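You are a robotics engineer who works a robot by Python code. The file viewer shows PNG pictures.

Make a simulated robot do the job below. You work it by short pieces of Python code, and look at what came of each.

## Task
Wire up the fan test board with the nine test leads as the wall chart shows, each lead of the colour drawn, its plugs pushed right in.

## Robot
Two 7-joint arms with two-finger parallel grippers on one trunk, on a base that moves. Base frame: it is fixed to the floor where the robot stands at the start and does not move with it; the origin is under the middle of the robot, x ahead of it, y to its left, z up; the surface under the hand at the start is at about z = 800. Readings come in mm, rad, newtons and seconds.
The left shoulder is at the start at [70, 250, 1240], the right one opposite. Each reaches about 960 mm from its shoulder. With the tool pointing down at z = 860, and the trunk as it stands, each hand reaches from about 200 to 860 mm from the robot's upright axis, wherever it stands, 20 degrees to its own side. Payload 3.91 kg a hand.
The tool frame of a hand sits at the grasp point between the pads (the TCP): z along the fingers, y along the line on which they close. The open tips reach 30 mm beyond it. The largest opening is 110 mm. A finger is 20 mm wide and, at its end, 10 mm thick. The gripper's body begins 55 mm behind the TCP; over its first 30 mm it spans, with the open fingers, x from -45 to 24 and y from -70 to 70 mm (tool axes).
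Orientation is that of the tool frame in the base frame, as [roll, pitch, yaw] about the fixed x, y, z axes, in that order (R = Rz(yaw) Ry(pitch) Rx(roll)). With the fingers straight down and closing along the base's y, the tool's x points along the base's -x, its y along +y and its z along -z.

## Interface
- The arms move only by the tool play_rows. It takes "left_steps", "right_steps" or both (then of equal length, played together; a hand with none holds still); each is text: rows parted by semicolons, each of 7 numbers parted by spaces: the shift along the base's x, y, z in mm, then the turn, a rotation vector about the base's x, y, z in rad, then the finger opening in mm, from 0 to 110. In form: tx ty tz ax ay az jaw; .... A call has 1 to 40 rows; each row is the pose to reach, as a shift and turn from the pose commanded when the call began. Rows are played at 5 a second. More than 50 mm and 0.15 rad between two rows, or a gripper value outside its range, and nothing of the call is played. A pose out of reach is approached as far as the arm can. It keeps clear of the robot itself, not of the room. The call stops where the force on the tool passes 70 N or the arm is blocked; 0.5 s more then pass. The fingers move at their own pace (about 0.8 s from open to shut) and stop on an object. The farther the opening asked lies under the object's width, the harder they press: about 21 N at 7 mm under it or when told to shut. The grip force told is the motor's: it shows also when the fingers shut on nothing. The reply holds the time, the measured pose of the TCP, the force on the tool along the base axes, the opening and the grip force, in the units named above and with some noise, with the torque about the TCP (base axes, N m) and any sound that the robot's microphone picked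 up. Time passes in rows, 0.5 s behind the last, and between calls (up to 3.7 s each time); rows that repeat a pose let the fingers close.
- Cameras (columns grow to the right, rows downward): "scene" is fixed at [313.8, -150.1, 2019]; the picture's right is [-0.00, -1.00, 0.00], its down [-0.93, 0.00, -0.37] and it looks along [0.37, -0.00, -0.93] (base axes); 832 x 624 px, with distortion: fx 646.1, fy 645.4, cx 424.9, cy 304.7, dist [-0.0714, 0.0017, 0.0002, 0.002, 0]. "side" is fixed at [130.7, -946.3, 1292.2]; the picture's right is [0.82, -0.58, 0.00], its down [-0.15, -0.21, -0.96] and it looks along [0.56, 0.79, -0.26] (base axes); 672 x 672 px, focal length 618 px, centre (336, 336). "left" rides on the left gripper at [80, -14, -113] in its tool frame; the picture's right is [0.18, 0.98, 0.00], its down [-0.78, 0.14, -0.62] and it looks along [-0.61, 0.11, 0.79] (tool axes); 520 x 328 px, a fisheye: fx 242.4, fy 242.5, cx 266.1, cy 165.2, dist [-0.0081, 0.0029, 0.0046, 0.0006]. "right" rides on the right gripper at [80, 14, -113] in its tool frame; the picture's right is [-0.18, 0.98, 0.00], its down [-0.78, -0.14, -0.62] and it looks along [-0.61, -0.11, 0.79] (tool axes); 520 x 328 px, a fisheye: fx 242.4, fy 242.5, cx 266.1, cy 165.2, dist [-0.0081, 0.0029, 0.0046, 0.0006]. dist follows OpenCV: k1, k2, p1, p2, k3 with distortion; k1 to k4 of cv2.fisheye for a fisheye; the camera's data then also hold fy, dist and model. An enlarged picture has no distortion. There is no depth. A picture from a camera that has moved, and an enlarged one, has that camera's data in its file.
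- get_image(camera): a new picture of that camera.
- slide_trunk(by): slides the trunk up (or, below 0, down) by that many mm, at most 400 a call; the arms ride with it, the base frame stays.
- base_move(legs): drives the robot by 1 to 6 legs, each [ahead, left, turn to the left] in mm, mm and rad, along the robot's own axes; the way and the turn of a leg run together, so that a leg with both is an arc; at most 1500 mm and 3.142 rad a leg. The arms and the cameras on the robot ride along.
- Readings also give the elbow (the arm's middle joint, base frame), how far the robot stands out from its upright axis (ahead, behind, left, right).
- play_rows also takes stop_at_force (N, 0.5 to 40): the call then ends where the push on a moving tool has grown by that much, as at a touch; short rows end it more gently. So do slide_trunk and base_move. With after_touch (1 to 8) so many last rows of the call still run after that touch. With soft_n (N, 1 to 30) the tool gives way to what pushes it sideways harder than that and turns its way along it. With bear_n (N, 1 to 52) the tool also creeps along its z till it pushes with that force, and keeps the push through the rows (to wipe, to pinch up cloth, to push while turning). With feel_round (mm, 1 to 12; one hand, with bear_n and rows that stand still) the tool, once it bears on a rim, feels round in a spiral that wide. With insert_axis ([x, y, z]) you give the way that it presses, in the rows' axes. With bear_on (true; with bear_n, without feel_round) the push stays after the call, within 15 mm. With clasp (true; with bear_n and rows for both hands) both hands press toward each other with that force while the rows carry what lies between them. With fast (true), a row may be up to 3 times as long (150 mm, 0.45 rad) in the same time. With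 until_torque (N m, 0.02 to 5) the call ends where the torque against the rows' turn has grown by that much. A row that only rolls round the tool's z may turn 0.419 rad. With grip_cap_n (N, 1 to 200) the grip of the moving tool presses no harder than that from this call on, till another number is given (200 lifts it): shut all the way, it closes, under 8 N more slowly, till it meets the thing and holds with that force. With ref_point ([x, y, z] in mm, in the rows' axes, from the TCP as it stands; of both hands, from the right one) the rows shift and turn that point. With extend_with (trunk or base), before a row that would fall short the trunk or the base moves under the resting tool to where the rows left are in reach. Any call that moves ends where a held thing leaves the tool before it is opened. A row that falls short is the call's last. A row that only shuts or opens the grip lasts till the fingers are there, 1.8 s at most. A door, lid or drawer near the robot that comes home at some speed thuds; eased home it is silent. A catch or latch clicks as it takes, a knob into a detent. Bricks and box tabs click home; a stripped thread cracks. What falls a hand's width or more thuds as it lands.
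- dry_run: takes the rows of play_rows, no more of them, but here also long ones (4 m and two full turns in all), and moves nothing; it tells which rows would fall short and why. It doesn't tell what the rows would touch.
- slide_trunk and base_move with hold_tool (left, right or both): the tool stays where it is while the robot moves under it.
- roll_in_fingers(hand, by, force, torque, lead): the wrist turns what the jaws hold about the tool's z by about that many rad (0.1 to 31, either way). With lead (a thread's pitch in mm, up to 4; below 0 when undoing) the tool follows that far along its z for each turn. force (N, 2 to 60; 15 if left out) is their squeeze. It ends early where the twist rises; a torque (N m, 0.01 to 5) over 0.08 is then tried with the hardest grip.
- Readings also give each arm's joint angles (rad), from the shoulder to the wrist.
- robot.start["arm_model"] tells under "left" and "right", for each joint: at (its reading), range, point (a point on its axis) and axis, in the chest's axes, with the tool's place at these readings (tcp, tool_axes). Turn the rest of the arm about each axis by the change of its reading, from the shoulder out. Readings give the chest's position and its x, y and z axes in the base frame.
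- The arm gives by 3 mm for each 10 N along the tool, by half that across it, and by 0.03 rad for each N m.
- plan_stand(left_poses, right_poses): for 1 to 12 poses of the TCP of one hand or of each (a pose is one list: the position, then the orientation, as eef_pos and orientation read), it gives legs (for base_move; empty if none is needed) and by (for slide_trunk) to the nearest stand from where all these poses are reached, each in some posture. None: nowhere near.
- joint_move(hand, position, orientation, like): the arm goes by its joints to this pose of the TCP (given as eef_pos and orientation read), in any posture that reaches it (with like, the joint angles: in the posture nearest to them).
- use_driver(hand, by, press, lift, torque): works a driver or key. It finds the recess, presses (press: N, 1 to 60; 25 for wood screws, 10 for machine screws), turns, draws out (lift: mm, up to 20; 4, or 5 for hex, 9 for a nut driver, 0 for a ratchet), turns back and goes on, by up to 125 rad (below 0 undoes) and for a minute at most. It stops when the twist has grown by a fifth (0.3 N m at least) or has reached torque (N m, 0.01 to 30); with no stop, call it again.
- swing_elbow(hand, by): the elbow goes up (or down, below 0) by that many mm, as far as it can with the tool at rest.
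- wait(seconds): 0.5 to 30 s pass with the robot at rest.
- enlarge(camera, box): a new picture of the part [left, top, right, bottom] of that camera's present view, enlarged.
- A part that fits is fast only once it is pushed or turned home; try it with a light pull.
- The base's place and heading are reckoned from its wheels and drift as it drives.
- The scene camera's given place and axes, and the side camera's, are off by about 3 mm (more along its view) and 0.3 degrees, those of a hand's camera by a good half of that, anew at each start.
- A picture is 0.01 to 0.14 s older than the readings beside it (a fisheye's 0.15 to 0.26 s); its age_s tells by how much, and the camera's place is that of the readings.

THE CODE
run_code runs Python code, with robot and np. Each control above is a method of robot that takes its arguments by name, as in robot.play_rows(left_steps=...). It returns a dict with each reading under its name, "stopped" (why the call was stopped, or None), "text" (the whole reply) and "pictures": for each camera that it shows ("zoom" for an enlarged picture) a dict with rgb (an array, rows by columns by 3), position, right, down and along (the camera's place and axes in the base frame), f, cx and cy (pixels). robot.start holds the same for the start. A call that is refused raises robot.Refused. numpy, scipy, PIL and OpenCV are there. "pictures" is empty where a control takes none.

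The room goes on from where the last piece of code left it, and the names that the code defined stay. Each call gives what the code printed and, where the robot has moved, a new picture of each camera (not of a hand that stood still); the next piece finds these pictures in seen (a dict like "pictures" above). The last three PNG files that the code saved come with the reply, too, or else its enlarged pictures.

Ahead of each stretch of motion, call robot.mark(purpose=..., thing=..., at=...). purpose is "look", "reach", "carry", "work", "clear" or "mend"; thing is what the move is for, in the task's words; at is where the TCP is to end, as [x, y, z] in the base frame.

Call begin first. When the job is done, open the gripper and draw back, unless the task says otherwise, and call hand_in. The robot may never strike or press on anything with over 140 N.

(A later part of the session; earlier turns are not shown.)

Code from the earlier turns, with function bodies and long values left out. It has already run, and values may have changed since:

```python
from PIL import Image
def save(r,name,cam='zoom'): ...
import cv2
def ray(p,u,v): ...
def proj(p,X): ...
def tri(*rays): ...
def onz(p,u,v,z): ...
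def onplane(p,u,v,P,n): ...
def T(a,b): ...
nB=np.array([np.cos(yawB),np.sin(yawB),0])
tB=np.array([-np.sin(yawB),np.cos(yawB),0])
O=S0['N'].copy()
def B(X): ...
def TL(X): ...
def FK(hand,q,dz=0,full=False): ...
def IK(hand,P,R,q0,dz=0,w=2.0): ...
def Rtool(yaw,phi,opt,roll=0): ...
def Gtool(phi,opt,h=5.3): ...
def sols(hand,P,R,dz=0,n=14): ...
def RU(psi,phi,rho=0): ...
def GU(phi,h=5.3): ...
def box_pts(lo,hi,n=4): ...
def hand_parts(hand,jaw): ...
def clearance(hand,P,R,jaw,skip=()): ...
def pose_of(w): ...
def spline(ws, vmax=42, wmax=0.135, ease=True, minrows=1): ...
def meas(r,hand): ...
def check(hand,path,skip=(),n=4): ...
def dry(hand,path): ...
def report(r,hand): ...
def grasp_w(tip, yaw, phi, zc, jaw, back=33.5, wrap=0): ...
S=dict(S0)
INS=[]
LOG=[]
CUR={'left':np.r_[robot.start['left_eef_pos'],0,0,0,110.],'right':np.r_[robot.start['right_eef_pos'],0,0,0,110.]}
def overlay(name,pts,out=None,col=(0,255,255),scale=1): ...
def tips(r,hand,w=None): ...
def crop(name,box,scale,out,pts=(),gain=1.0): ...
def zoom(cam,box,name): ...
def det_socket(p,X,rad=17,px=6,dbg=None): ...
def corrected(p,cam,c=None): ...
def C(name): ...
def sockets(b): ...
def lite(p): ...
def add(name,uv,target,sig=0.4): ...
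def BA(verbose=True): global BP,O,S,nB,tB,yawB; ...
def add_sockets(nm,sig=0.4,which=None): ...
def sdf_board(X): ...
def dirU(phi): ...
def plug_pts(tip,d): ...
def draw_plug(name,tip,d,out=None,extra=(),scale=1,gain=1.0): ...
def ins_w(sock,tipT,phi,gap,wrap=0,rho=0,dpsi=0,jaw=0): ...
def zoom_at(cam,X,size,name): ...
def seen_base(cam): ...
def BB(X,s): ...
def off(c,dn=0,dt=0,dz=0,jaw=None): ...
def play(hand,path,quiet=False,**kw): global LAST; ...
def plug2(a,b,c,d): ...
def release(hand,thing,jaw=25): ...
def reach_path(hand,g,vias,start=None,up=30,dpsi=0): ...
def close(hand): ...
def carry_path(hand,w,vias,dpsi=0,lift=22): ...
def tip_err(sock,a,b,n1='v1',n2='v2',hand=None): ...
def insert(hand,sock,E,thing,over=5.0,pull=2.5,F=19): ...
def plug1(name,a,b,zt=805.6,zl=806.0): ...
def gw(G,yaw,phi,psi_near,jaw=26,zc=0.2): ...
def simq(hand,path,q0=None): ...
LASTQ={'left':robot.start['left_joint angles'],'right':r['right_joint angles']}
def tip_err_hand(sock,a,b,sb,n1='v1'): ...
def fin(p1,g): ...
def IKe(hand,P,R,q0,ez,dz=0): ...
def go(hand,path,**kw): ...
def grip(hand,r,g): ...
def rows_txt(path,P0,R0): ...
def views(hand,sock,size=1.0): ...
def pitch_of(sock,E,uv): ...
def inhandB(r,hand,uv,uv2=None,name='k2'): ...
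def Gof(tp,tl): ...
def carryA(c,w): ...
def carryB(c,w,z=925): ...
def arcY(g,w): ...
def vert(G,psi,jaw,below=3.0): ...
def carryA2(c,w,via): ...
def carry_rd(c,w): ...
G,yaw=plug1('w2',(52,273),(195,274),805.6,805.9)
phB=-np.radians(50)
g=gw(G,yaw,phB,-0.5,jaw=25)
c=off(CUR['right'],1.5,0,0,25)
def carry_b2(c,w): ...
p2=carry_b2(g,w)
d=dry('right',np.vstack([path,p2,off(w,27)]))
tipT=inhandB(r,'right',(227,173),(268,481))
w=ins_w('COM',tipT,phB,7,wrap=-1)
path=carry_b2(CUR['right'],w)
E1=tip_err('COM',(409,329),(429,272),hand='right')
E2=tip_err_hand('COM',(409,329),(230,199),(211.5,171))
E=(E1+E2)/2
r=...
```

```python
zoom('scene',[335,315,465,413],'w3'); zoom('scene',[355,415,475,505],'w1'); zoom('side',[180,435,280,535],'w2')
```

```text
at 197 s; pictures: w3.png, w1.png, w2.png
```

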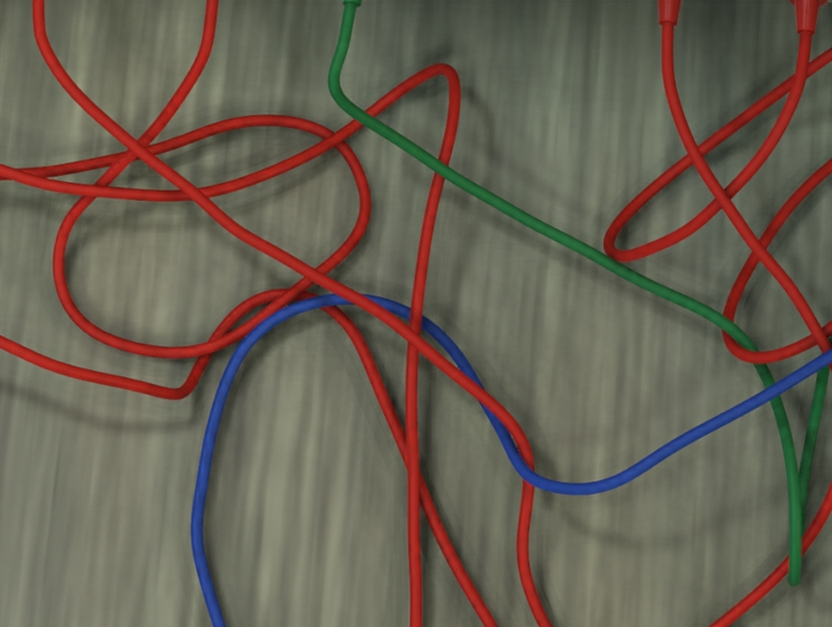

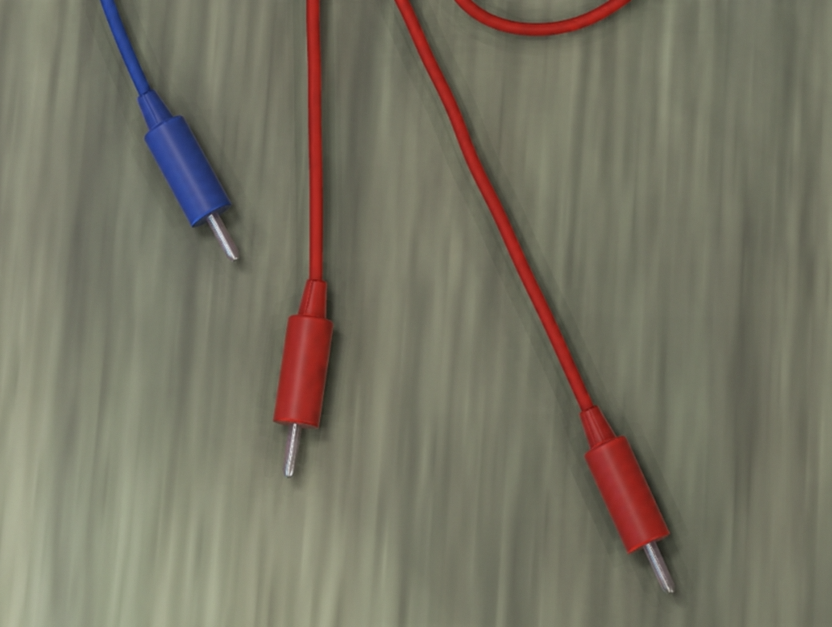

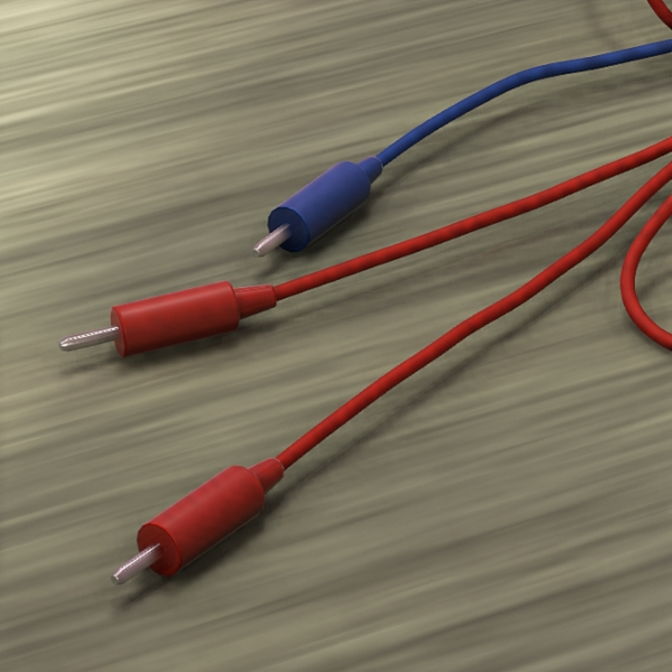

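```python
zoom('side',[225,255,325,355],'l4')
def lamp_sdf(X):
    d=-(X-O)@nB; t=(X-O)@tB; rr=np.hypot(t-342.5,X[:,2]-1014.5)
    prof=np.array([[0,25],[18,25],[18.1,14],[30,14],[50,27],[60,30.5],[82,21],[82.1,0]])
    P_=np.c_[d,rr]; best=np.full(len(X),1e9)
    for a,b in zip(prof[:-1],prof[1:]):
        v=b-a; s=np.clip((P_-a)@v/(v@v),0,1); best=np.minimum(best,np.linalg.norm(P_-a-s[:,None]*v,axis=1))
    ins=(d<82)&(rr<np.interp(d,prof[:,0],prof[:,1]))
    return np.where(ins,-best,best)
_sdf2=sdf_board
def sdf_board(X):
    X=np.atleast_2d(X); L=_sdf2(X); L['lamp']=lamp_sdf(X); return L
for s in ('LAMP_OUT','LAMP_IN'):
  for phd in (44,48,-48,-52,-55):
    ph_=np.radians(phd); tT=GU(ph_,5.3)+34.5*dirU(ph_); row=[]
    for rd_ in (-30,-22,-15,-8,0,8,15,22,30):
        w=ins_w(s,tT,ph_,-14,rho=np.radians(rd_)); cl=[x for x in clearance('left',*pose_of(w),25) if not(x[1]=='fing' and x[2]=='face')]
        row.append('%d:%.0f(%s/%s)'%(rd_,cl[0][0],cl[0][1][:3],cl[0][2][:6]))
    print(s,phd,' '.join(row))
```

```text
LAMP_OUT 44 -30:0(bod/lamp) -22:-7(box/lamp) -15:-9(box/lamp) -8:-8(box/lamp) 0:-10(box/lamp) 8:-4(box/lamp) 15:0(bod/lamp) 22:-2(bod/lamp) 30:4(bod/lamp)
LAMP_OUT 48 -30:9(box/lamp) -22:-1(box/lamp) -15:-2(box/lamp) -8:-1(box/lamp) 0:-3(box/lamp) 8:1(box/lamp) 15:9(bod/lamp) 22:5(bod/lamp) 30:9(bod/lamp)
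LAMP_OUT -48 -30:9(bod/lamp) -22:5(bod/lamp) -15:3(cam/lamp) -8:-12(cam/lamp) 0:-14(cam/lamp) 8:-14(cam/lamp) 15:-11(cam/lamp) 22:4(cam/lamp) 30:10(bod/lamp)
LAMP_OUT -52 -30:14(bod/lamp) -22:12(bod/lamp) -15:5(cam/lamp) -8:-6(cam/lamp) 0:-10(cam/lamp) 8:-10(cam/lamp) 15:-7(cam/lamp) 22:7(cam/lamp) 30:18(bod/lamp)
LAMP_OUT -55 -30:17(fin/plug S) -22:18(bod/lamp) -15:7(cam/lamp) -8:-2(cam/lamp) 0:-5(cam/lamp) 8:-6(cam/lamp) 15:-2(cam/lamp) 22:10(cam/lamp) 30:24(bod/lamp)
LAMP_IN 44 -30:4(bod/lamp) -22:-2(bod/lamp) -15:0(bod/lamp) -8:-4(box/lamp) 0:-10(box/lamp) 8:-8(box/lamp) 15:-8(box/lamp) 22:-8(box/lamp) 30:1(bod/lamp)
LAMP_IN 48 -30:9(bod/lamp) -22:5(bod/lamp) -15:9(bod/lamp) -8:2(box/lamp) 0:-3(box/lamp) 8:-1(box/lamp) 15:-2(box/lamp) 22:-1(box/lamp) 30:9(box/lamp)
LAMP_IN -48 -30:-1(cam/lamp) -22:-14(cam/lamp) -15:-14(cam/lamp) -8:-14(cam/lamp) 0:-8(cam/lamp) 8:10(cam/lamp) 15:9(bod/lamp) 22:5(bod/lamp) 30:9(bod/lamp)
LAMP_IN -52 -30:1(cam/lamp) -22:-9(cam/lamp) -15:-10(cam/lamp) -8:-10(cam/lamp) 0:-4(cam/lamp) 8:13(cam/lamp) 15:17(bod/lamp) 22:12(bod/lamp) 30:14(bod/lamp)
LAMP_IN -55 -30:5(cam/lamp) -22:-2(cam/lamp) -15:-5(cam/lamp) -8:-6(cam/lamp) 0:-2(cam/lamp) 8:16(cam/lamp) 15:23(bod/lamp) 22:18(bod/lamp) 30:18(bod/lamp)
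at 197 s; pictures: l4.png
```

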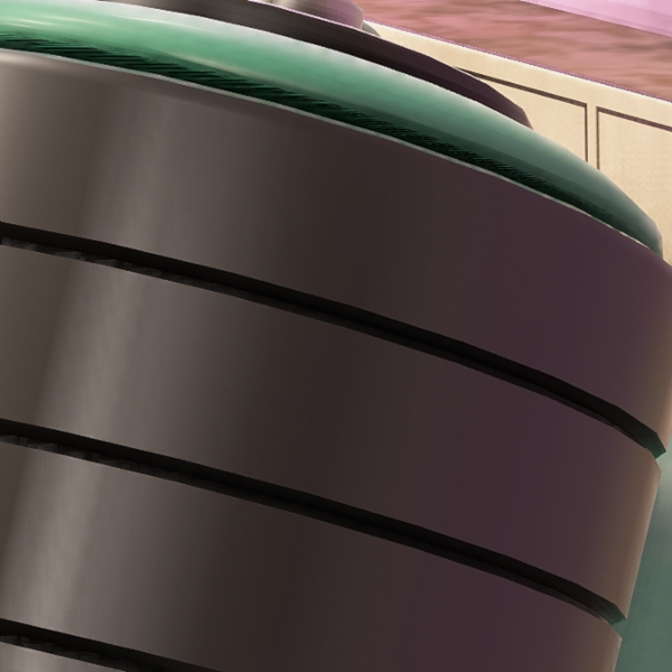

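```python
tp,tl,yaw=plug2(('w1',289,476),('w2',62,346),('w1',316,281),('w2',274,294)); G=Gof(tp,tl); Gra,yawra=G,yaw
tp2,tl2,yawrc=plug2(('w1',672,591),('w2',114,580),('w1',589,409),('w2',278,465)); Grc=Gof(tp2,tl2)
tp3,tl3,yawb1=plug2(('w1',237,260),('w2',256,253),('w1',145,93),('w2',377,163)); Gb1=Gof(tp3,tl3)
print(LAST['left_eef_pos'],LAST['left_orientation'],CUR['left'])
LASTQ['left']=LAST['left_joint angles']
def planL(G,yaw,sock,phd,rhod,c):
    ph_=-np.radians(phd); g=gw(G,yaw,ph_,0,jaw=25)
    p1=fin(spline([c,np.r_[(c[0]+g[0])/2,(c[1]+g[1])/2-10,(c[2]+g[2])/2+20,(c[3]+g[3])/2,ph_/2,0,50],g+[6,8,60,0,0.08,0,0],g+[0,0,17,0,0,0,0]]),g)
    tT=GU(ph_,5.3)+35*dirU(ph_); w=ins_w(sock,tT,ph_,7,rho=np.radians(rhod))
    p2=carryL(g,w)
    return g,p1,w,p2
def carryL(g,w):
    dp=w[3]-g[3]
    return spline([g,g+[3,0,26,0.04,0,0,0],np.r_[520,g[1]+45,945,g[3]+0.30*dp,-0.40,0,0],np.r_[600,(g[1]+w[1])/2+45,950,g[3]+0.70*dp,-0.40,0.3*w[5],0],off(w,-45,-4,8)+[0,0,0,-0.08,0.04,0,0],w])
for G_,y_,s,phd,rh in [(Gra,yawra,'LAMP_OUT',54,-25),(Gra,yawra,'LAMP_OUT',54,31),(Grc,yawrc,'LAMP_IN',53,14),(Grc,yawrc,'LAMP_IN',50,12)]:
    g,p1,w,p2=planL(G_,y_,s,phd,rh,CUR['left']); print(s,phd,rh); check('left',np.vstack([p1,p2,off(w,21)]),n=5)
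    q=simq('left',np.vstack([p1,p2,off(w,21)])); print(q[[len(p1)-1,len(p1)+10,len(p1)+18,-2,-1]])
    dry('left',np.vstack([p1,p2,off(w,27)]))
```

```text
tip [446.08 -97.78 805.7 ] tail [ 497.02 -104.24  805.94] len 51.3 yaw 172.8 [0.07 0.05]
tip [ 416.47 -198.65  805.91] tail [ 463.52 -177.45  806.58] len 51.6 yaw -155.8 [0.45 0.19]
tip [502.44 -82.82 805.99] tail [547.74 -56.85 806.22] len 52.2 yaw -150.2 [0.1  0.24]
[489.6, 110.3, 1255.7] [3.141, 0.0, -3.141] [ 487.8  110.4 1256.5    0.     0.     0.   110. ]
LAMP_OUT 54 -25
clear: [(0.2, 'fing', 'table', 16), (9.2, 'fing', 'face', 46), (16.0, 'body', 'lamp', 46), (28.3, 'box', 'table', 16), (28.9, 'cam', 'lamp', 46)]
[[ 1.09 -0.27 -1.55  0.52 -1.33  1.97 -2.39  0.01]
 [ 1.21  0.33 -1.41  1.61 -1.59  1.38 -0.93  0.05]
 [ 1.15  0.62 -1.34  1.83 -2.04  1.24  0.05  0.06]
 [ 1.46  0.49 -2.07  1.53 -2.84  1.1   1.44  0.02]
 [ 1.46  0.46 -2.07  1.46 -2.81  1.05  1.41  0.04]]
dry: every row is in reach
LAMP_OUT 54 31
clear: [(0.2, 'fing', 'table', 16), (9.2, 'fing', 'face', 48), (21.4, 'body', 'lamp', 48), (26.2, 'flange', 'lamp', 48), (28.3, 'box', 'table', 16)]
[[ 1.09 -0.27 -1.55  0.52 -1.33  1.97 -2.39  0.01]
 [ 1.21  0.33 -1.4   1.61 -1.59  1.38 -0.92  0.05]
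 [ 1.15  0.64 -1.31  1.71 -1.72  1.23 -0.06  0.03]
 [ 0.68  0.65 -0.88  1.52 -2.55  0.58  1.01  0.02]
 [ 0.73  0.62 -0.9   1.45 -2.51  0.55  0.97  0.07]]
dry: every row is in reach
LAMP_IN 53 14
clear: [(0.2, 'fing', 'table', 17), (9.0, 'fing', 'face', 44), (19.7, 'body', 'lamp', 44), (23.8, 'flange', 'lamp', 44), (27.8, 'cam', 'lamp', 44)]
[[ 0.98 -0.12 -1.41  0.89 -1.25  1.55 -1.8   0.  ]
 [ 1.24  0.28 -1.45  1.63 -1.77  1.23 -0.3   0.06]
 [ 1.11  0.76 -1.31  1.78 -2.    1.06  0.45  0.05]
 [ 0.83  0.73 -1.07  1.54 -2.67  0.7   1.03  0.01]
 [ 0.86  0.69 -1.08  1.46 -2.63  0.67  0.99  0.05]]
dry: every row is in reach
LAMP_IN 50 12
clear: [(0.2, 'fing', 'table', 17), (8.1, 'fing', 'face', 44), (15.2, 'body', 'lamp', 44), (16.5, 'flange', 'lamp', 44), (21.0, 'cam', 'lamp', 44)]
[[ 0.99 -0.1  -1.43  0.94 -1.29  1.53 -1.77  0.  ]
 [ 1.23  0.28 -1.45  1.63 -1.77  1.24 -0.3   0.06]
 [ 1.12  0.74 -1.31  1.78 -2.    1.09  0.44  0.05]
 [ 0.88  0.73 -1.12  1.53 -2.6   0.74  0.98  0.01]
 [ 0.91  0.69 -1.12  1.45 -2.57  0.72  0.94  0.05]]
dry: every row is in reach
at 197 s; pictures: scene, side
```

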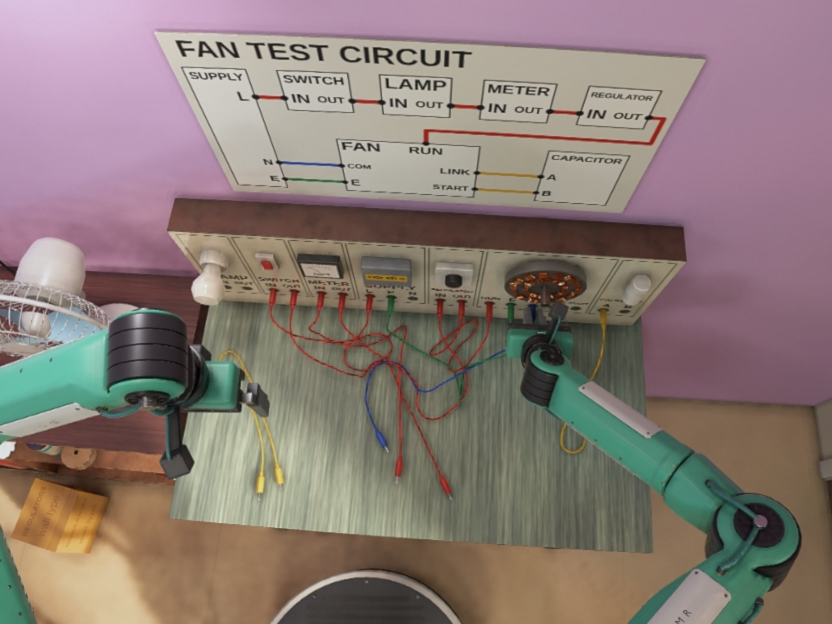

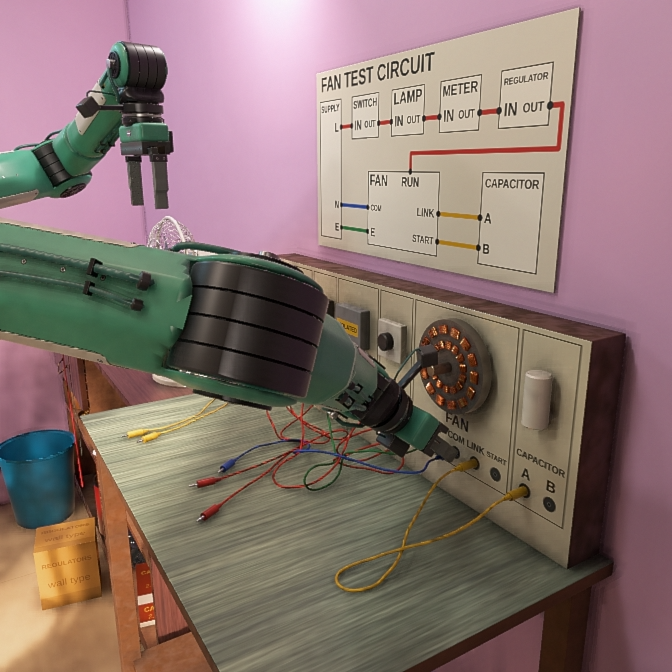

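```python
ps=corrected(robot.start['pictures']['scene'],'scene'); pd=corrected(robot.start['pictures']['side'],'side')
print('fan hub',tri(ray(ps,35,322),ray(pd,172,278)),'motor',tri(ray(ps,52,262),ray(pd,218,268)))
print('cage right edge',onz(ps,108,325,1050),'base',onz(pd,195,372,800))
def segdist(a,b,c,d):
    s=np.linspace(0,1,30)[:,None]; A=a+s*(b-a); Bq=c+np.linspace(0,1,80)[:,None]*(d-c)
    return np.linalg.norm(A[:,None]-Bq[None],axis=2).min()
cR=off(CUR['right'],1.5,0,0,25)
for wp in ([580,-400,980],[560,-420,1050],[520,-380,1080],[560,-450,1100],[480,-350,1120]):
    wR=np.r_[wp,-2.9,-0.1,0,25]
    pR=spline([cR,off(cR,-34,0,22),wR]); q=simq('right',pR)[-1][:7]; P,R,pts=FK('right',q,full=True)
    los=(pd['position'],S['LAMP_OUT']-20*nB)
    print(wp,'elbow',pts[3],'los dist upper/fore/hand',[round(segdist(a,b,*los)) for a,b in((pts[1],pts[3]),(pts[3],pts[5]),(pts[5],P))]); check('right',pR[1:],n=2)
g,p1,w,p2=planL(Gra,yawra,'LAMP_OUT',52,31,CUR['left']); check('left',np.vstack([p1,p2,off(w,21)]),n=5)
q=simq('left',np.vstack([p1,p2,off(w,21)])); print(FK('left',q[-1][:7],full=True)[2][[3,5]])
```

```text
fan hub (array([ 672.25,  506.32, 1029.36]), [5.361168945312026, 5.361168945312152]) motor (array([ 781.7 ,  489.5 , 1044.71]), [0.15176828608921042, 0.15176828608892456])
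cage right edge [ 665.01  364.81 1050.  ] base [684.24 443.77 800.  ]
[580, -400, 980] elbow [ 260.45 -601.43 1257.75] los dist upper/fore/hand [98, 82, 112]
clear: [(21.3, 'fing', 'plug COM', 0), (24.0, 'fing', 'plug FE', 0)]
[560, -420, 1050] elbow [ 226.57 -617.08 1270.71] los dist upper/fore/hand [114, 104, 109]
clear: [(22.2, 'fing', 'plug COM', 0), (24.9, 'fing', 'plug FE', 0)]
[520, -380, 1080] elbow [ 216.25 -620.85 1276.27] los dist upper/fore/hand [121, 119, 57]
clear: [(23.3, 'fing', 'plug COM', 0), (25.9, 'fing', 'plug FE', 0)]
[560, -450, 1100] elbow [ 211.48 -622.53 1278.16] los dist upper/fore/hand [124, 116, 127]
clear: [(23.0, 'fing', 'plug COM', 0), (25.7, 'fing', 'plug FE', 0)]
[480, -350, 1120] elbow [ 207.61 -623.27 1284.69] los dist upper/fore/hand [130, 130, 46]
clear: [(20.8, 'fing', 'plug COM', 0), (23.6, 'fing', 'plug FE', 0)]
clear: [(0.2, 'fing', 'table', 16), (8.7, 'fing', 'face', 48), (17.5, 'body', 'lamp', 48), (21.7, 'flange', 'lamp', 48), (27.9, 'cam', 'lamp', 48)]
[[ 307.27  472.91 1008.62]
 [ 622.03  278.05  992.69]]
at 197 s; pictures: none, as the robot has not moved
```

```python
def fan_clear(hand,path):
    q=simq(hand,path); best=1e9
    ax=np.array([110,-16.,0]); ax/=np.linalg.norm(ax); hub=np.array([675,505,1032.])
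    for qq,w in zip(q,path):
        P,R,pts=FK(hand,qq[:7],full=True); s=np.linspace(0,1,12)[:,None]
        P,R=pose_of(w); hp=np.vstack([P+v@R.T for v in hand_parts(hand,25).values()])
        for X,rad in((pts[3]+s*(pts[5]-pts[3]),57),(hp,0)):
            a=(X-hub)@ax; rr=np.linalg.norm(X-hub-a[:,None]*ax,axis=1)
            best=min(best,(np.hypot(np.maximum(np.abs(a)-50,0),np.maximum(rr-148,0))-rad).min())
    return best
print('fan clearance',fan_clear('left',np.vstack([p1,p2,off(w,21)])))
def go2(pL,pR):
    global LAST
    n=max(len(pL),len(pR)); pad=lambda p:np.vstack([p]+[p[-1]]*(n-len(p)))
    pL,pR=pad(np.array(pL)),pad(np.array(pR))
    kw=dict(left_steps=rows_txt(pL,*pose_of(CUR['left'])),right_steps=rows_txt(pR,*pose_of(CUR['right'])))
    d=robot.dry_run(**kw)['text']
    if 'fall short' in d or 'every row' not in d: raise RuntimeError(d)
    r=robot.play_rows(**kw); LAST=r; LOG.append(r['text']); CUR['left']=pL[-1].copy(); CUR['right']=pR[-1].copy()
    for h in('left','right'): LASTQ[h]=r[h+'_joint angles']; report(r,h)
    if r['stopped'] or 'out of reach' in r['text']: raise RuntimeError('stopped')
    return r
wR=np.r_[575,-420,1010,-2.9,-0.1,0,25]
pR=spline([cR,off(cR,-36,0,22),wR])
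release('right','blue lead plug in FAN COM')
robot.mark(purpose='reach',thing='fourth red lead, second plug',at=g[:3].tolist())
r=go2(p1,pR); r=grip('left',r,g)
```

```text
fan clearance 11.284989095865257
t 201.7 stopped None | P [ 496.3 -103.7  826.6] err [-0.04  0.46  0.05] rot err mrad [ 1.76  1.22 -3.4 ] F [-1.5, 1.6, 5.0] M [0.05, 0.11, -0.01] w 24.9 g 0.3
   q [1.152, -0.208, -1.705, 0.67, -1.155, 1.873, -2.339] elbow [423.5, 149.8, 1075.3] trunk [-667.0, 273.0]
   > left joints allow a turn about the tool's z of: [0.698, -5.585]
   > right joints allow a turn about the tool's z of: [2.618, -3.316]
t 201.7 stopped None | P [ 575.7 -419.6 1010. ] err [0.7 0.4 0. ] rot err mrad [ 2.99  2.79 -1.24] F [0.0, 0.1, -0.3] M [0.0, 0.01, 0.05] w 24.9 g 0.0
   q [1.772, 1.171, -1.911, 1.785, -1.562, 1.312, 0.363] elbow [241.5, -613.1, 1263.0] trunk [-667.0, 273.0]
   > left joints allow a turn about the tool's z of: [0.698, -5.585]
   > right joints allow a turn about the tool's z of: [2.618, -3.316]
t 202.5 stopped None | P [ 496.8 -104.2  826.6] err [ 0.46 -0.04  0.05] rot err mrad [ 1.05  5.34 -1.82] F [0.3, -0.6, 5.2] M [0.0, 0.08, 0.03] w 11.1 g 20.7
   q [1.152, -0.211, -1.705, 0.66, -1.155, 1.878, -2.344] elbow [420.8, 145.1, 1077.7] trunk [-667.0, 273.0]
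   > left joints allow a turn about the tool's z of: [0.698, -5.585]
at 203 s; pictures: scene, right, left, side, k2.png
```

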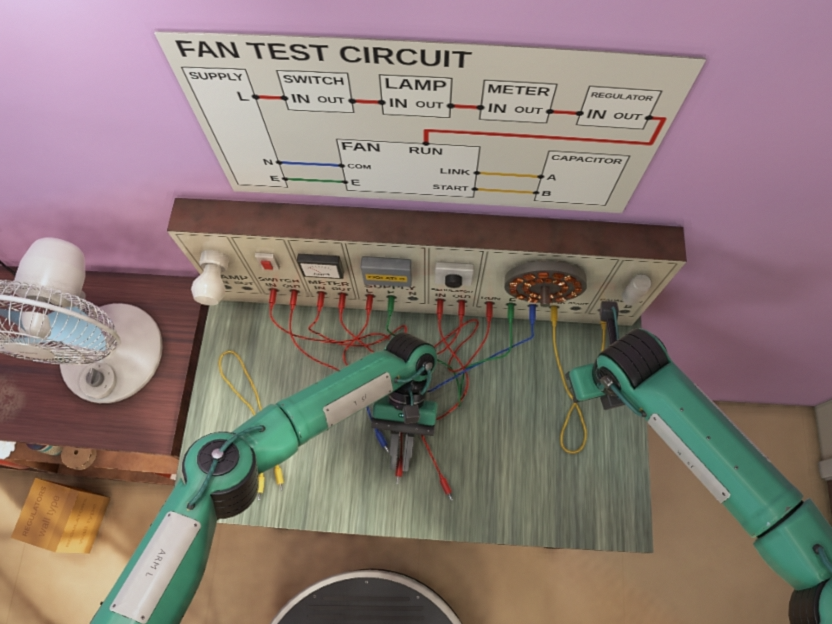

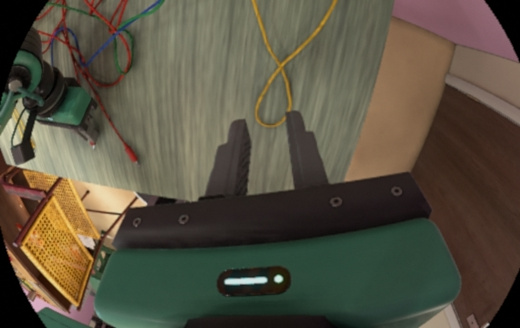

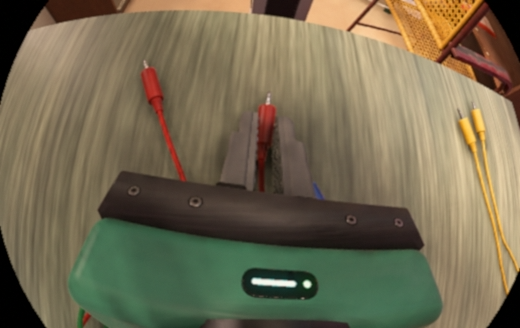

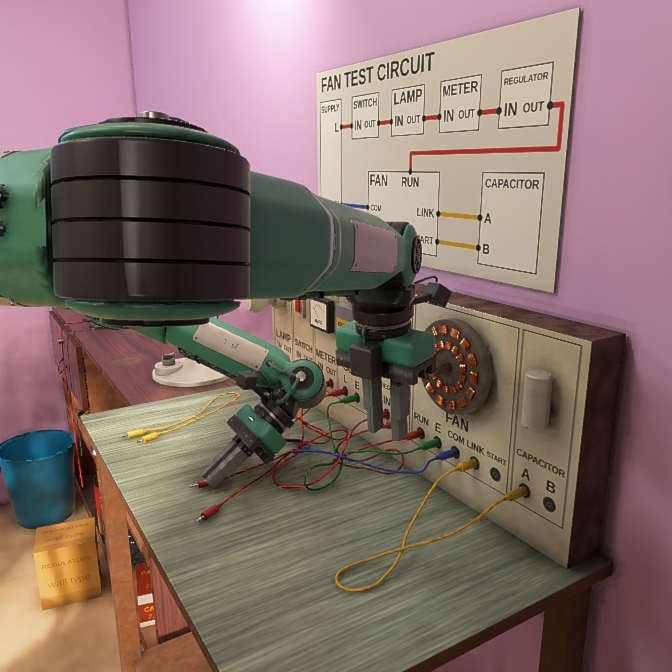

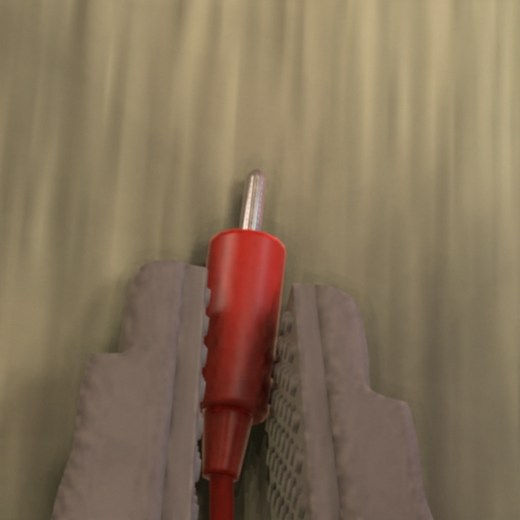

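```python
zoom('scene',[0,225,230,410],'fan')
pf=C('fan')
ax=np.array([110,-16.,0]); ax/=np.linalg.norm(ax); e1=np.array([-ax[1],ax[0],0]); hub=np.array([680,503,1032.])
def cage(a=140,b=52): 
    th,ph__=np.meshgrid(np.linspace(0,2*np.pi,48),np.linspace(-np.pi/2,np.pi/2,13))
    return hub+(a*np.cos(ph__)*np.cos(th)).reshape(-1,1)*e1+(a*np.cos(ph__)*np.sin(th)).reshape(-1,1)*np.array([0,0,1.])+(b*np.sin(ph__)).reshape(-1,1)*ax
CG=cage(); im=pf['rgb'].copy()
for u in proj(pf,CG): cv2.circle(im,(int(u[0]),int(u[1])),1,(255,255,0),-1)
Image.fromarray(im).save('fan.png')
def fan2(hand,w,q):
    P,R,pts=FK(hand,q,full=True); s=np.linspace(0,1,20)[:,None]; arm=pts[3]+s*(pts[5]-pts[3])
    P,R=pose_of(w); hp=np.vstack([P+v@R.T for v in hand_parts(hand,25).values()])
    return round(np.linalg.norm(arm[:,None]-CG[None],axis=2).min()-55),round(np.linalg.norm(hp[:,None]-CG[None],axis=2).min())
tipT=inhandB(r,'left',(257,169),(221,475)); phB=g[4]
for rh in (31,28,-25):
    w=ins_w('LAMP_OUT',tipT,phB,7,rho=np.radians(rh)); p2=carryL(CUR['left'],w); q=simq('left',np.vstack([p2,off(w,21)]))
    print(rh,clearance('left',*pose_of(off(w,21)),25)[:3],'path',min(fan2('left',x,qq[:7]) for x,qq in zip(np.vstack([p2,off(w,21)]),q)))
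    for ez in (950,1050,1150,1250):
        qq,e=IKe('left',*pose_of(off(w,21)),q[-1][:7],ez); print('   ',ez,FK('left',qq,full=True)[2][3],qq[4:6],fan2('left',off(w,21),qq))
```

```text
tipT [15.78 -1.83 54.77]
yaw in hand (tool y) -0.27655572415499496 len 52.13849095419396
31 [(9.1, 'fing', 'face'), (17.3, 'body', 'lamp'), (21.6, 'flange', 'lamp')] path (39, 65)
    950 [283.86 422.66 950.  ] [-2.45  0.72] (44, 65)
    1050 [ 324.99  491.52 1050.  ] [-2.48  0.48] (39, 65)
    1150 [ 369.15  498.41 1150.  ] [-2.82  0.32] (34, 65)
    1250 [ 416.12  448.22 1250.  ] [-3.54  0.33] (35, 65)
28 [(9.1, 'fing', 'face'), (19.7, 'body', 'lamp'), (19.7, 'cam', 'lamp')] path (43, 69)
    950 [285.68 420.36 950.  ] [-2.51  0.75] (50, 69)
    1050 [ 327.    489.37 1050.  ] [-2.52  0.52] (44, 69)
    1150 [ 370.64  496.61 1150.  ] [-2.78  0.37] (38, 69)
    1250 [ 416.38  447.76 1250.  ] [-3.39  0.34] (39, 69)
-25 [(9.1, 'fing', 'face'), (13.0, 'body', 'lamp'), (17.5, 'fing', 'plug SW_IN')] path (104, 146)
    950 [318.66 366.85 950.  ] [-3.27  1.17] (148, 146)
    1050 [ 373.99  425.63 1050.  ] [-3.03  1.17] (117, 146)
    1150 [ 417.87  423.5  1150.  ] [-2.83  1.1 ] (104, 146)
    1250 [ 451.42  366.48 1250.  ] [-2.65  0.97] (120, 146)
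at 203 s; pictures: fan.png
```

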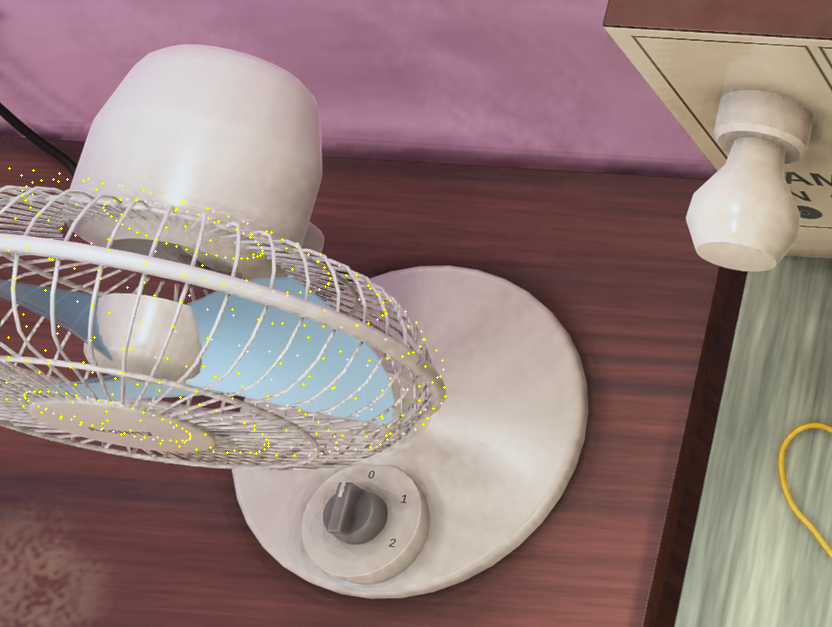

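```python
w=ins_w('LAMP_OUT',tipT,phB,7,rho=np.radians(28)); path=carryL(CUR['left'],w); check('left',path,n=5)
robot.mark(purpose='carry',thing='red lead plug to LAMP OUT',at=off(w,21)[:3].tolist())
r=go('left',path); views('left','LAMP_OUT')
```

```text
clear: [(14.8, 'fing', 'table', 0), (28.2, 'cam', 'lamp', 29), (30.1, 'fing', 'face', 29), (32.3, 'body', 'lamp', 29), (33.9, 'fing', 'plug SW_IN', 29)]
t 209.5 stopped None | P [746.4 207.1 893.4] err [ 0.44  0.06 -0.56] rot err mrad [-2.82 -4.28  1.6 ] F [0.3, 0.4, -1.0] M [-0.03, -0.03, -0.03] w 11.1 g 21.3
   q [1.012, 0.775, -1.363, 1.564, -2.644, 0.504, 1.412] elbow [327.6, 516.1, 1074.6] trunk [-667.0, 273.0]
   > left joints allow a turn about the tool's z of: [4.887, -3.142]
at 210 s; pictures: scene, left, side, v1.png, v2.png, v3.png
```

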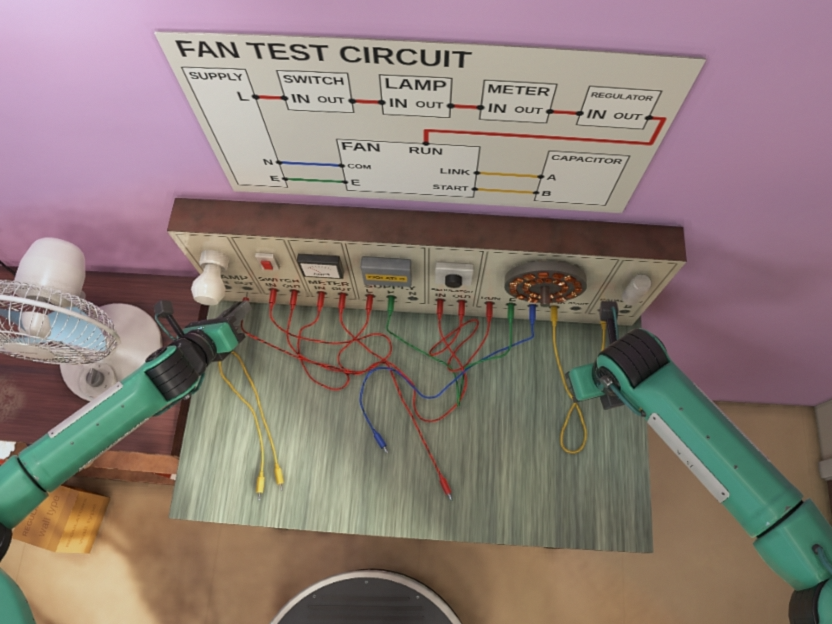

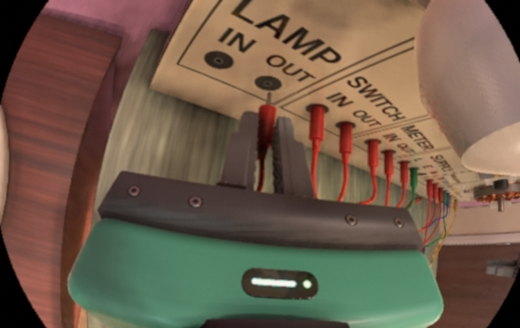

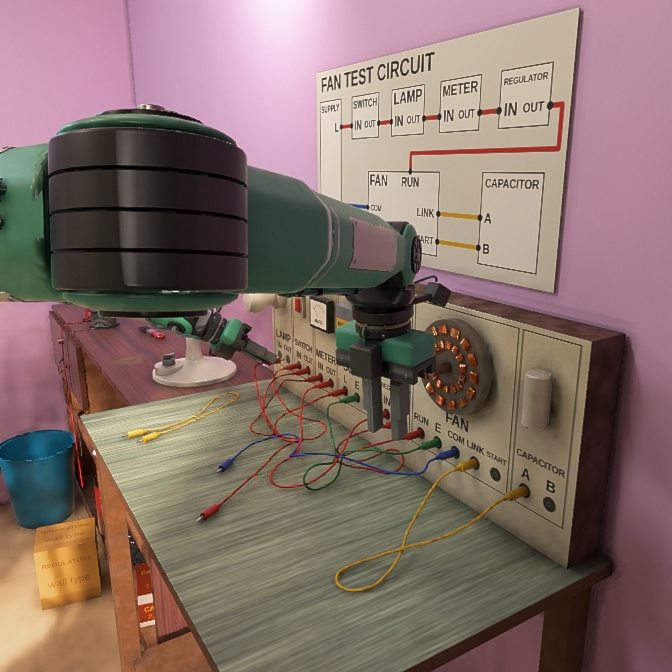

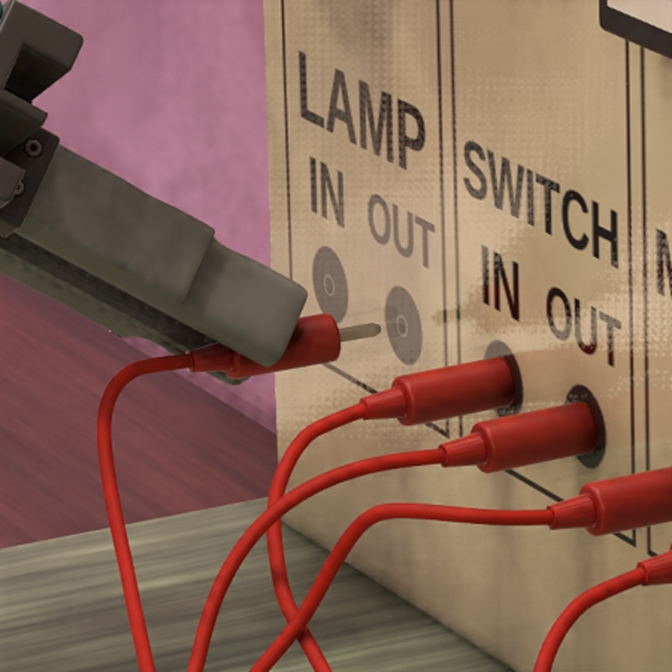

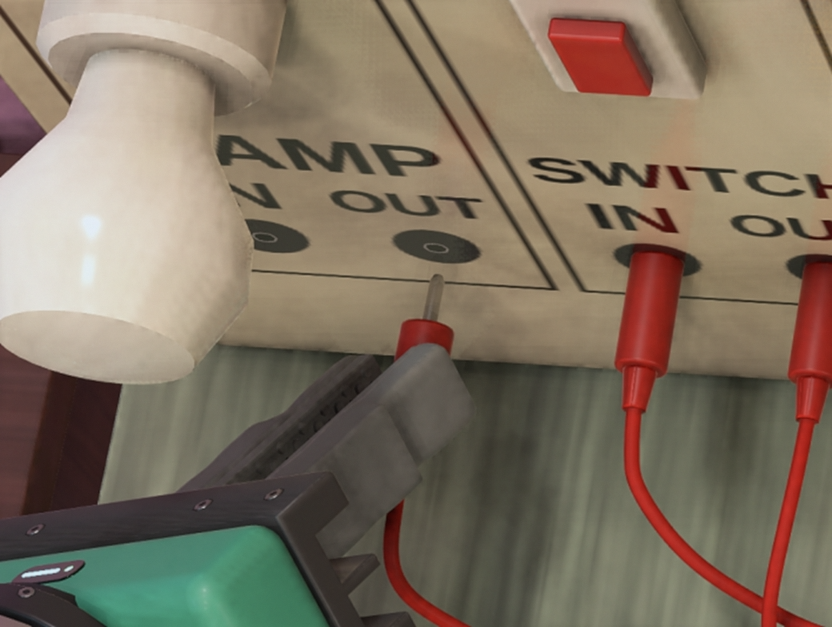

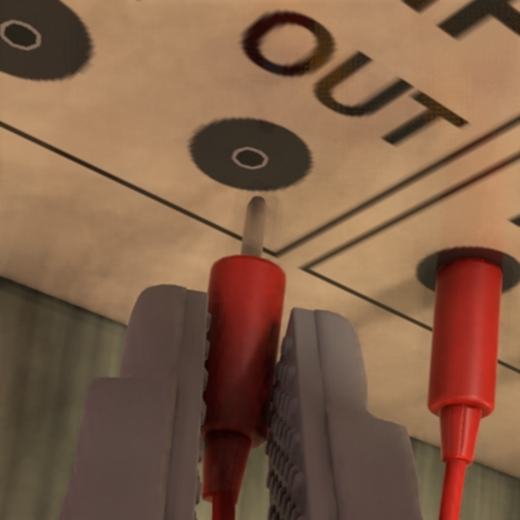

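```python
E1=tip_err('LAMP_OUT',(381,328),(438,273),hand='left'); E2=tip_err_hand('LAMP_OUT',(381,328),(258,195),(250,158))
print(E1,E2)
import inspect
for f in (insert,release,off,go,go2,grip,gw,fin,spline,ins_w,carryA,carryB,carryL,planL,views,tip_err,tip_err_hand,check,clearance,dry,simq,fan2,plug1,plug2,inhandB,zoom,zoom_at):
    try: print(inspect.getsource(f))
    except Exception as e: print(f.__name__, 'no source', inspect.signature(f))
```

```text
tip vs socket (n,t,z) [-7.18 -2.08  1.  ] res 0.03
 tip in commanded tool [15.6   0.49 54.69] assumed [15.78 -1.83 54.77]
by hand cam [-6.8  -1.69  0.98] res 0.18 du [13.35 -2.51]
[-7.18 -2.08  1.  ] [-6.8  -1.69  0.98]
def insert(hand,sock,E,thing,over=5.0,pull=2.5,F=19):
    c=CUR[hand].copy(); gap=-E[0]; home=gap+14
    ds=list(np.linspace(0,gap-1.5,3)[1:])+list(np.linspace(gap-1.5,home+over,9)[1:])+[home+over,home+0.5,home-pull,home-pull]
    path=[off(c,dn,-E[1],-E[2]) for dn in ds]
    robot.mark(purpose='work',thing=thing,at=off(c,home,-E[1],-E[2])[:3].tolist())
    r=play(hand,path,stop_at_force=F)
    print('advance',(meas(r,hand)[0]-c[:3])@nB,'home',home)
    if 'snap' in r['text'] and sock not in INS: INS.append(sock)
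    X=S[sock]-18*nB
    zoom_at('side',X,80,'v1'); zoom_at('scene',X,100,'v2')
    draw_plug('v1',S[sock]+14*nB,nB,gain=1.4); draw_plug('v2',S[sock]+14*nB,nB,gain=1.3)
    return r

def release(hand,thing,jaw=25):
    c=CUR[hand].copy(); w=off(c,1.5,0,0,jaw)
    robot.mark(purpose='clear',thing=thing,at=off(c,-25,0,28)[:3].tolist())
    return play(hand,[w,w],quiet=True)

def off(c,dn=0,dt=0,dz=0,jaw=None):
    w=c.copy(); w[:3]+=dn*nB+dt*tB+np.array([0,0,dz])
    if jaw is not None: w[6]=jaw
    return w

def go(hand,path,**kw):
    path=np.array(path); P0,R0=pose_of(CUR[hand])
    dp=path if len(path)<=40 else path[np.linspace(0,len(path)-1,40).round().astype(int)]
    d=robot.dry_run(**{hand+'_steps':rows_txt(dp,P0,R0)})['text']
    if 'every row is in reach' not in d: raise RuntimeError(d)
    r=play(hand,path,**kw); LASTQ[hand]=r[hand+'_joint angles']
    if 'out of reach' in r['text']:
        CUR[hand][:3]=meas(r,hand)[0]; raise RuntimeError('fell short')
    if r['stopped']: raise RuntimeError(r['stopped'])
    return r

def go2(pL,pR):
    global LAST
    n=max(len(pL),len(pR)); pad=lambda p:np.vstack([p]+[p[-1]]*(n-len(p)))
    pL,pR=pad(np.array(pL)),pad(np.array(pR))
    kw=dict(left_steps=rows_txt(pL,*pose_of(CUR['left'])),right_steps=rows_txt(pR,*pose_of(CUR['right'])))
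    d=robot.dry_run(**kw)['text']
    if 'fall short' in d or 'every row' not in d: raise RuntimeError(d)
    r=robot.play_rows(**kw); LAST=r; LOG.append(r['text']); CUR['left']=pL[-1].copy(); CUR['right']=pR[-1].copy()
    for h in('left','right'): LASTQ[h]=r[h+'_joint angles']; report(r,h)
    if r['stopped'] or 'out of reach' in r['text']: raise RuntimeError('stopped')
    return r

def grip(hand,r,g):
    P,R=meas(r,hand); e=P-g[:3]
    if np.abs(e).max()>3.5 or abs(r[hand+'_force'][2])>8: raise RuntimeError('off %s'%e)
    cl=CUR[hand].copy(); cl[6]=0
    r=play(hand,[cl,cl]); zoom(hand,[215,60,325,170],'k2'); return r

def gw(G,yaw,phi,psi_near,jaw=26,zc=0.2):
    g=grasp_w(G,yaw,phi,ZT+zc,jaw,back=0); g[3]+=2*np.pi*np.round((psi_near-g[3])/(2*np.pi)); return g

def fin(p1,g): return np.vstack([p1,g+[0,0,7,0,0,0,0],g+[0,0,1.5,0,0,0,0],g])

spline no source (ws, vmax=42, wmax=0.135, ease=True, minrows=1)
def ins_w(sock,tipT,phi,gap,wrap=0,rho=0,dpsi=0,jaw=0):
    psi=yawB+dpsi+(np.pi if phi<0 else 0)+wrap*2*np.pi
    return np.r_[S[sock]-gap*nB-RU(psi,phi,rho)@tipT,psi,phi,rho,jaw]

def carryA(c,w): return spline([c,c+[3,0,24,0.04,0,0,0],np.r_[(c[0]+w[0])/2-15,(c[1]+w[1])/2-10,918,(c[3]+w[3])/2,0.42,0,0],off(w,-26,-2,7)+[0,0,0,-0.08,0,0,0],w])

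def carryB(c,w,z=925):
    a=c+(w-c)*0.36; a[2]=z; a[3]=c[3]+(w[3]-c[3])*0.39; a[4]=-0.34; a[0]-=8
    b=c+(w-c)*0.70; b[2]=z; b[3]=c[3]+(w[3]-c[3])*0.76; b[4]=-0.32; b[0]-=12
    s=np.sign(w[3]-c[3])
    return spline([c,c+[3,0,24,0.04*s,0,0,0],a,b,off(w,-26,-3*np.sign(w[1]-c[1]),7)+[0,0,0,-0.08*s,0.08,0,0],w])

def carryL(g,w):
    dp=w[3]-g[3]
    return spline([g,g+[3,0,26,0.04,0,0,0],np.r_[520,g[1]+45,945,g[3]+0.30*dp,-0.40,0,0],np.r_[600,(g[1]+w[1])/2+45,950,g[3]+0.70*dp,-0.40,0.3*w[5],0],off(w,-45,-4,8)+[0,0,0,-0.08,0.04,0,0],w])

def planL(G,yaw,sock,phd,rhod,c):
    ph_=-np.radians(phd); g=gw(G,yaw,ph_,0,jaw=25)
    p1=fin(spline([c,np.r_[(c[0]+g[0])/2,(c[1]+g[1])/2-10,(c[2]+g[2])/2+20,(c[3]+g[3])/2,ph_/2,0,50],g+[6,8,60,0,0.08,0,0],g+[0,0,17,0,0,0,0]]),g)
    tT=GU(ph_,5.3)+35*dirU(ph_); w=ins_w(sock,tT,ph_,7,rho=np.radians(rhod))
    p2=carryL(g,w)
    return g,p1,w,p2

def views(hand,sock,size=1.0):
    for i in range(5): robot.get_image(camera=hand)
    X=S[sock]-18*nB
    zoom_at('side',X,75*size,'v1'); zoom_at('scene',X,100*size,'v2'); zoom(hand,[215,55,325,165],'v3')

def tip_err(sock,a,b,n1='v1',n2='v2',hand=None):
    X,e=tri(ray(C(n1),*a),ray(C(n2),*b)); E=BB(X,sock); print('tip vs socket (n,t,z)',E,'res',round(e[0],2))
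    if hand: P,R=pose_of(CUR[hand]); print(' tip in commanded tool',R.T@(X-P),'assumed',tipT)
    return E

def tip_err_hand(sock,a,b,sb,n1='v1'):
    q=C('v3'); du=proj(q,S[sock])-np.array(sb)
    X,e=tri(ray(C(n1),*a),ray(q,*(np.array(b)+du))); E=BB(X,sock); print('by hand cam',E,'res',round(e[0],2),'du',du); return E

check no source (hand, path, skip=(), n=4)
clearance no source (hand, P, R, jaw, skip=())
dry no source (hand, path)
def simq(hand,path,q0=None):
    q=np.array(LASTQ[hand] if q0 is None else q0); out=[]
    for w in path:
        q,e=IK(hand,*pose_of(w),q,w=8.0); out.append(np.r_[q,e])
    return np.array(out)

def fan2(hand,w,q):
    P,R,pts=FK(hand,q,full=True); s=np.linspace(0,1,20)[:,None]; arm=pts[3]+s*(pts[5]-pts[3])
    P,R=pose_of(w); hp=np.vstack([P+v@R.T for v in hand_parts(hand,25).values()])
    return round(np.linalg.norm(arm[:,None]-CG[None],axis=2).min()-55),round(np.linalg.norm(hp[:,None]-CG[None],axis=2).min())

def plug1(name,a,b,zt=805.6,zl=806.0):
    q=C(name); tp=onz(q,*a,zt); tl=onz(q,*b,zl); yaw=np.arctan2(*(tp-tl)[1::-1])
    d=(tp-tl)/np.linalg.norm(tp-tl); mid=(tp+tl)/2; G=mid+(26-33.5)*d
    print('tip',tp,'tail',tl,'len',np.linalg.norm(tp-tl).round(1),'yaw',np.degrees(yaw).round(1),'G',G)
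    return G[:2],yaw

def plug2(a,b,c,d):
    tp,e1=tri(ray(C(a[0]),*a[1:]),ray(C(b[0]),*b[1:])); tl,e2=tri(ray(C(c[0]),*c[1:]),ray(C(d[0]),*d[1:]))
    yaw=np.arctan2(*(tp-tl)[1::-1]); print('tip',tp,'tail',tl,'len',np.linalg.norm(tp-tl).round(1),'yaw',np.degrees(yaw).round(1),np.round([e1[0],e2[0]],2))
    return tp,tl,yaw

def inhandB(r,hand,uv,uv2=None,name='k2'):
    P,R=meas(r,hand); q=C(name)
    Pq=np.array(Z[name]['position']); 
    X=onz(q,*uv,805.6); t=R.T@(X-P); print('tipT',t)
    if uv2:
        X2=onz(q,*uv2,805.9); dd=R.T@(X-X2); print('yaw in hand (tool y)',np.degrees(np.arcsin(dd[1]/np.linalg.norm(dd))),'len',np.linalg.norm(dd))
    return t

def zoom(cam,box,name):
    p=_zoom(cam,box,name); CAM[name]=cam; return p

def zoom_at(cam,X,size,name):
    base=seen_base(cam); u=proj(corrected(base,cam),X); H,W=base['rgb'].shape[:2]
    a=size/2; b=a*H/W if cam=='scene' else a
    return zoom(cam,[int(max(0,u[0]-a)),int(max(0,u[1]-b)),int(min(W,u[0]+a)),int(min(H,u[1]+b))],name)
at 210 s; pictures: none, as the robot has not moved
```

```python
r=insert('left','LAMP_OUT',(E1+E2)/2,'red lead plug into the LAMP OUT socket'); LASTQ['left']=r['left_joint angles']; print(INS)
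```

```text
t 212.5 stopped None | P [766.7 207.6 892.7] err [ 2.17 -0.1  -0.27] rot err mrad [-2.01 -2.73  1.  ] F [2.8, -0.8, -0.7] M [-0.02, 0.02, 0.0] w 11.1 g 20.9
   q [1.042, 0.74, -1.377, 1.487, -2.58, 0.475, 1.356] elbow [339.4, 506.4, 1081.2] trunk [-667.0, 273.0]
   > left joints allow a turn about the tool's z of: [4.887, -3.142]
   > heard: snap
advance 20.66206776045206 home 20.98904891148259
['REG_OUT', 'RUN', 'SW_IN', 'L', 'FE', 'REG_IN', 'E', 'MET_OUT', 'LINK', 'A', 'MET_IN', 'SW_OUT', 'COM', 'LAMP_OUT']
at 213 s; pictures: scene, left, side, v1.png, v2.png
```

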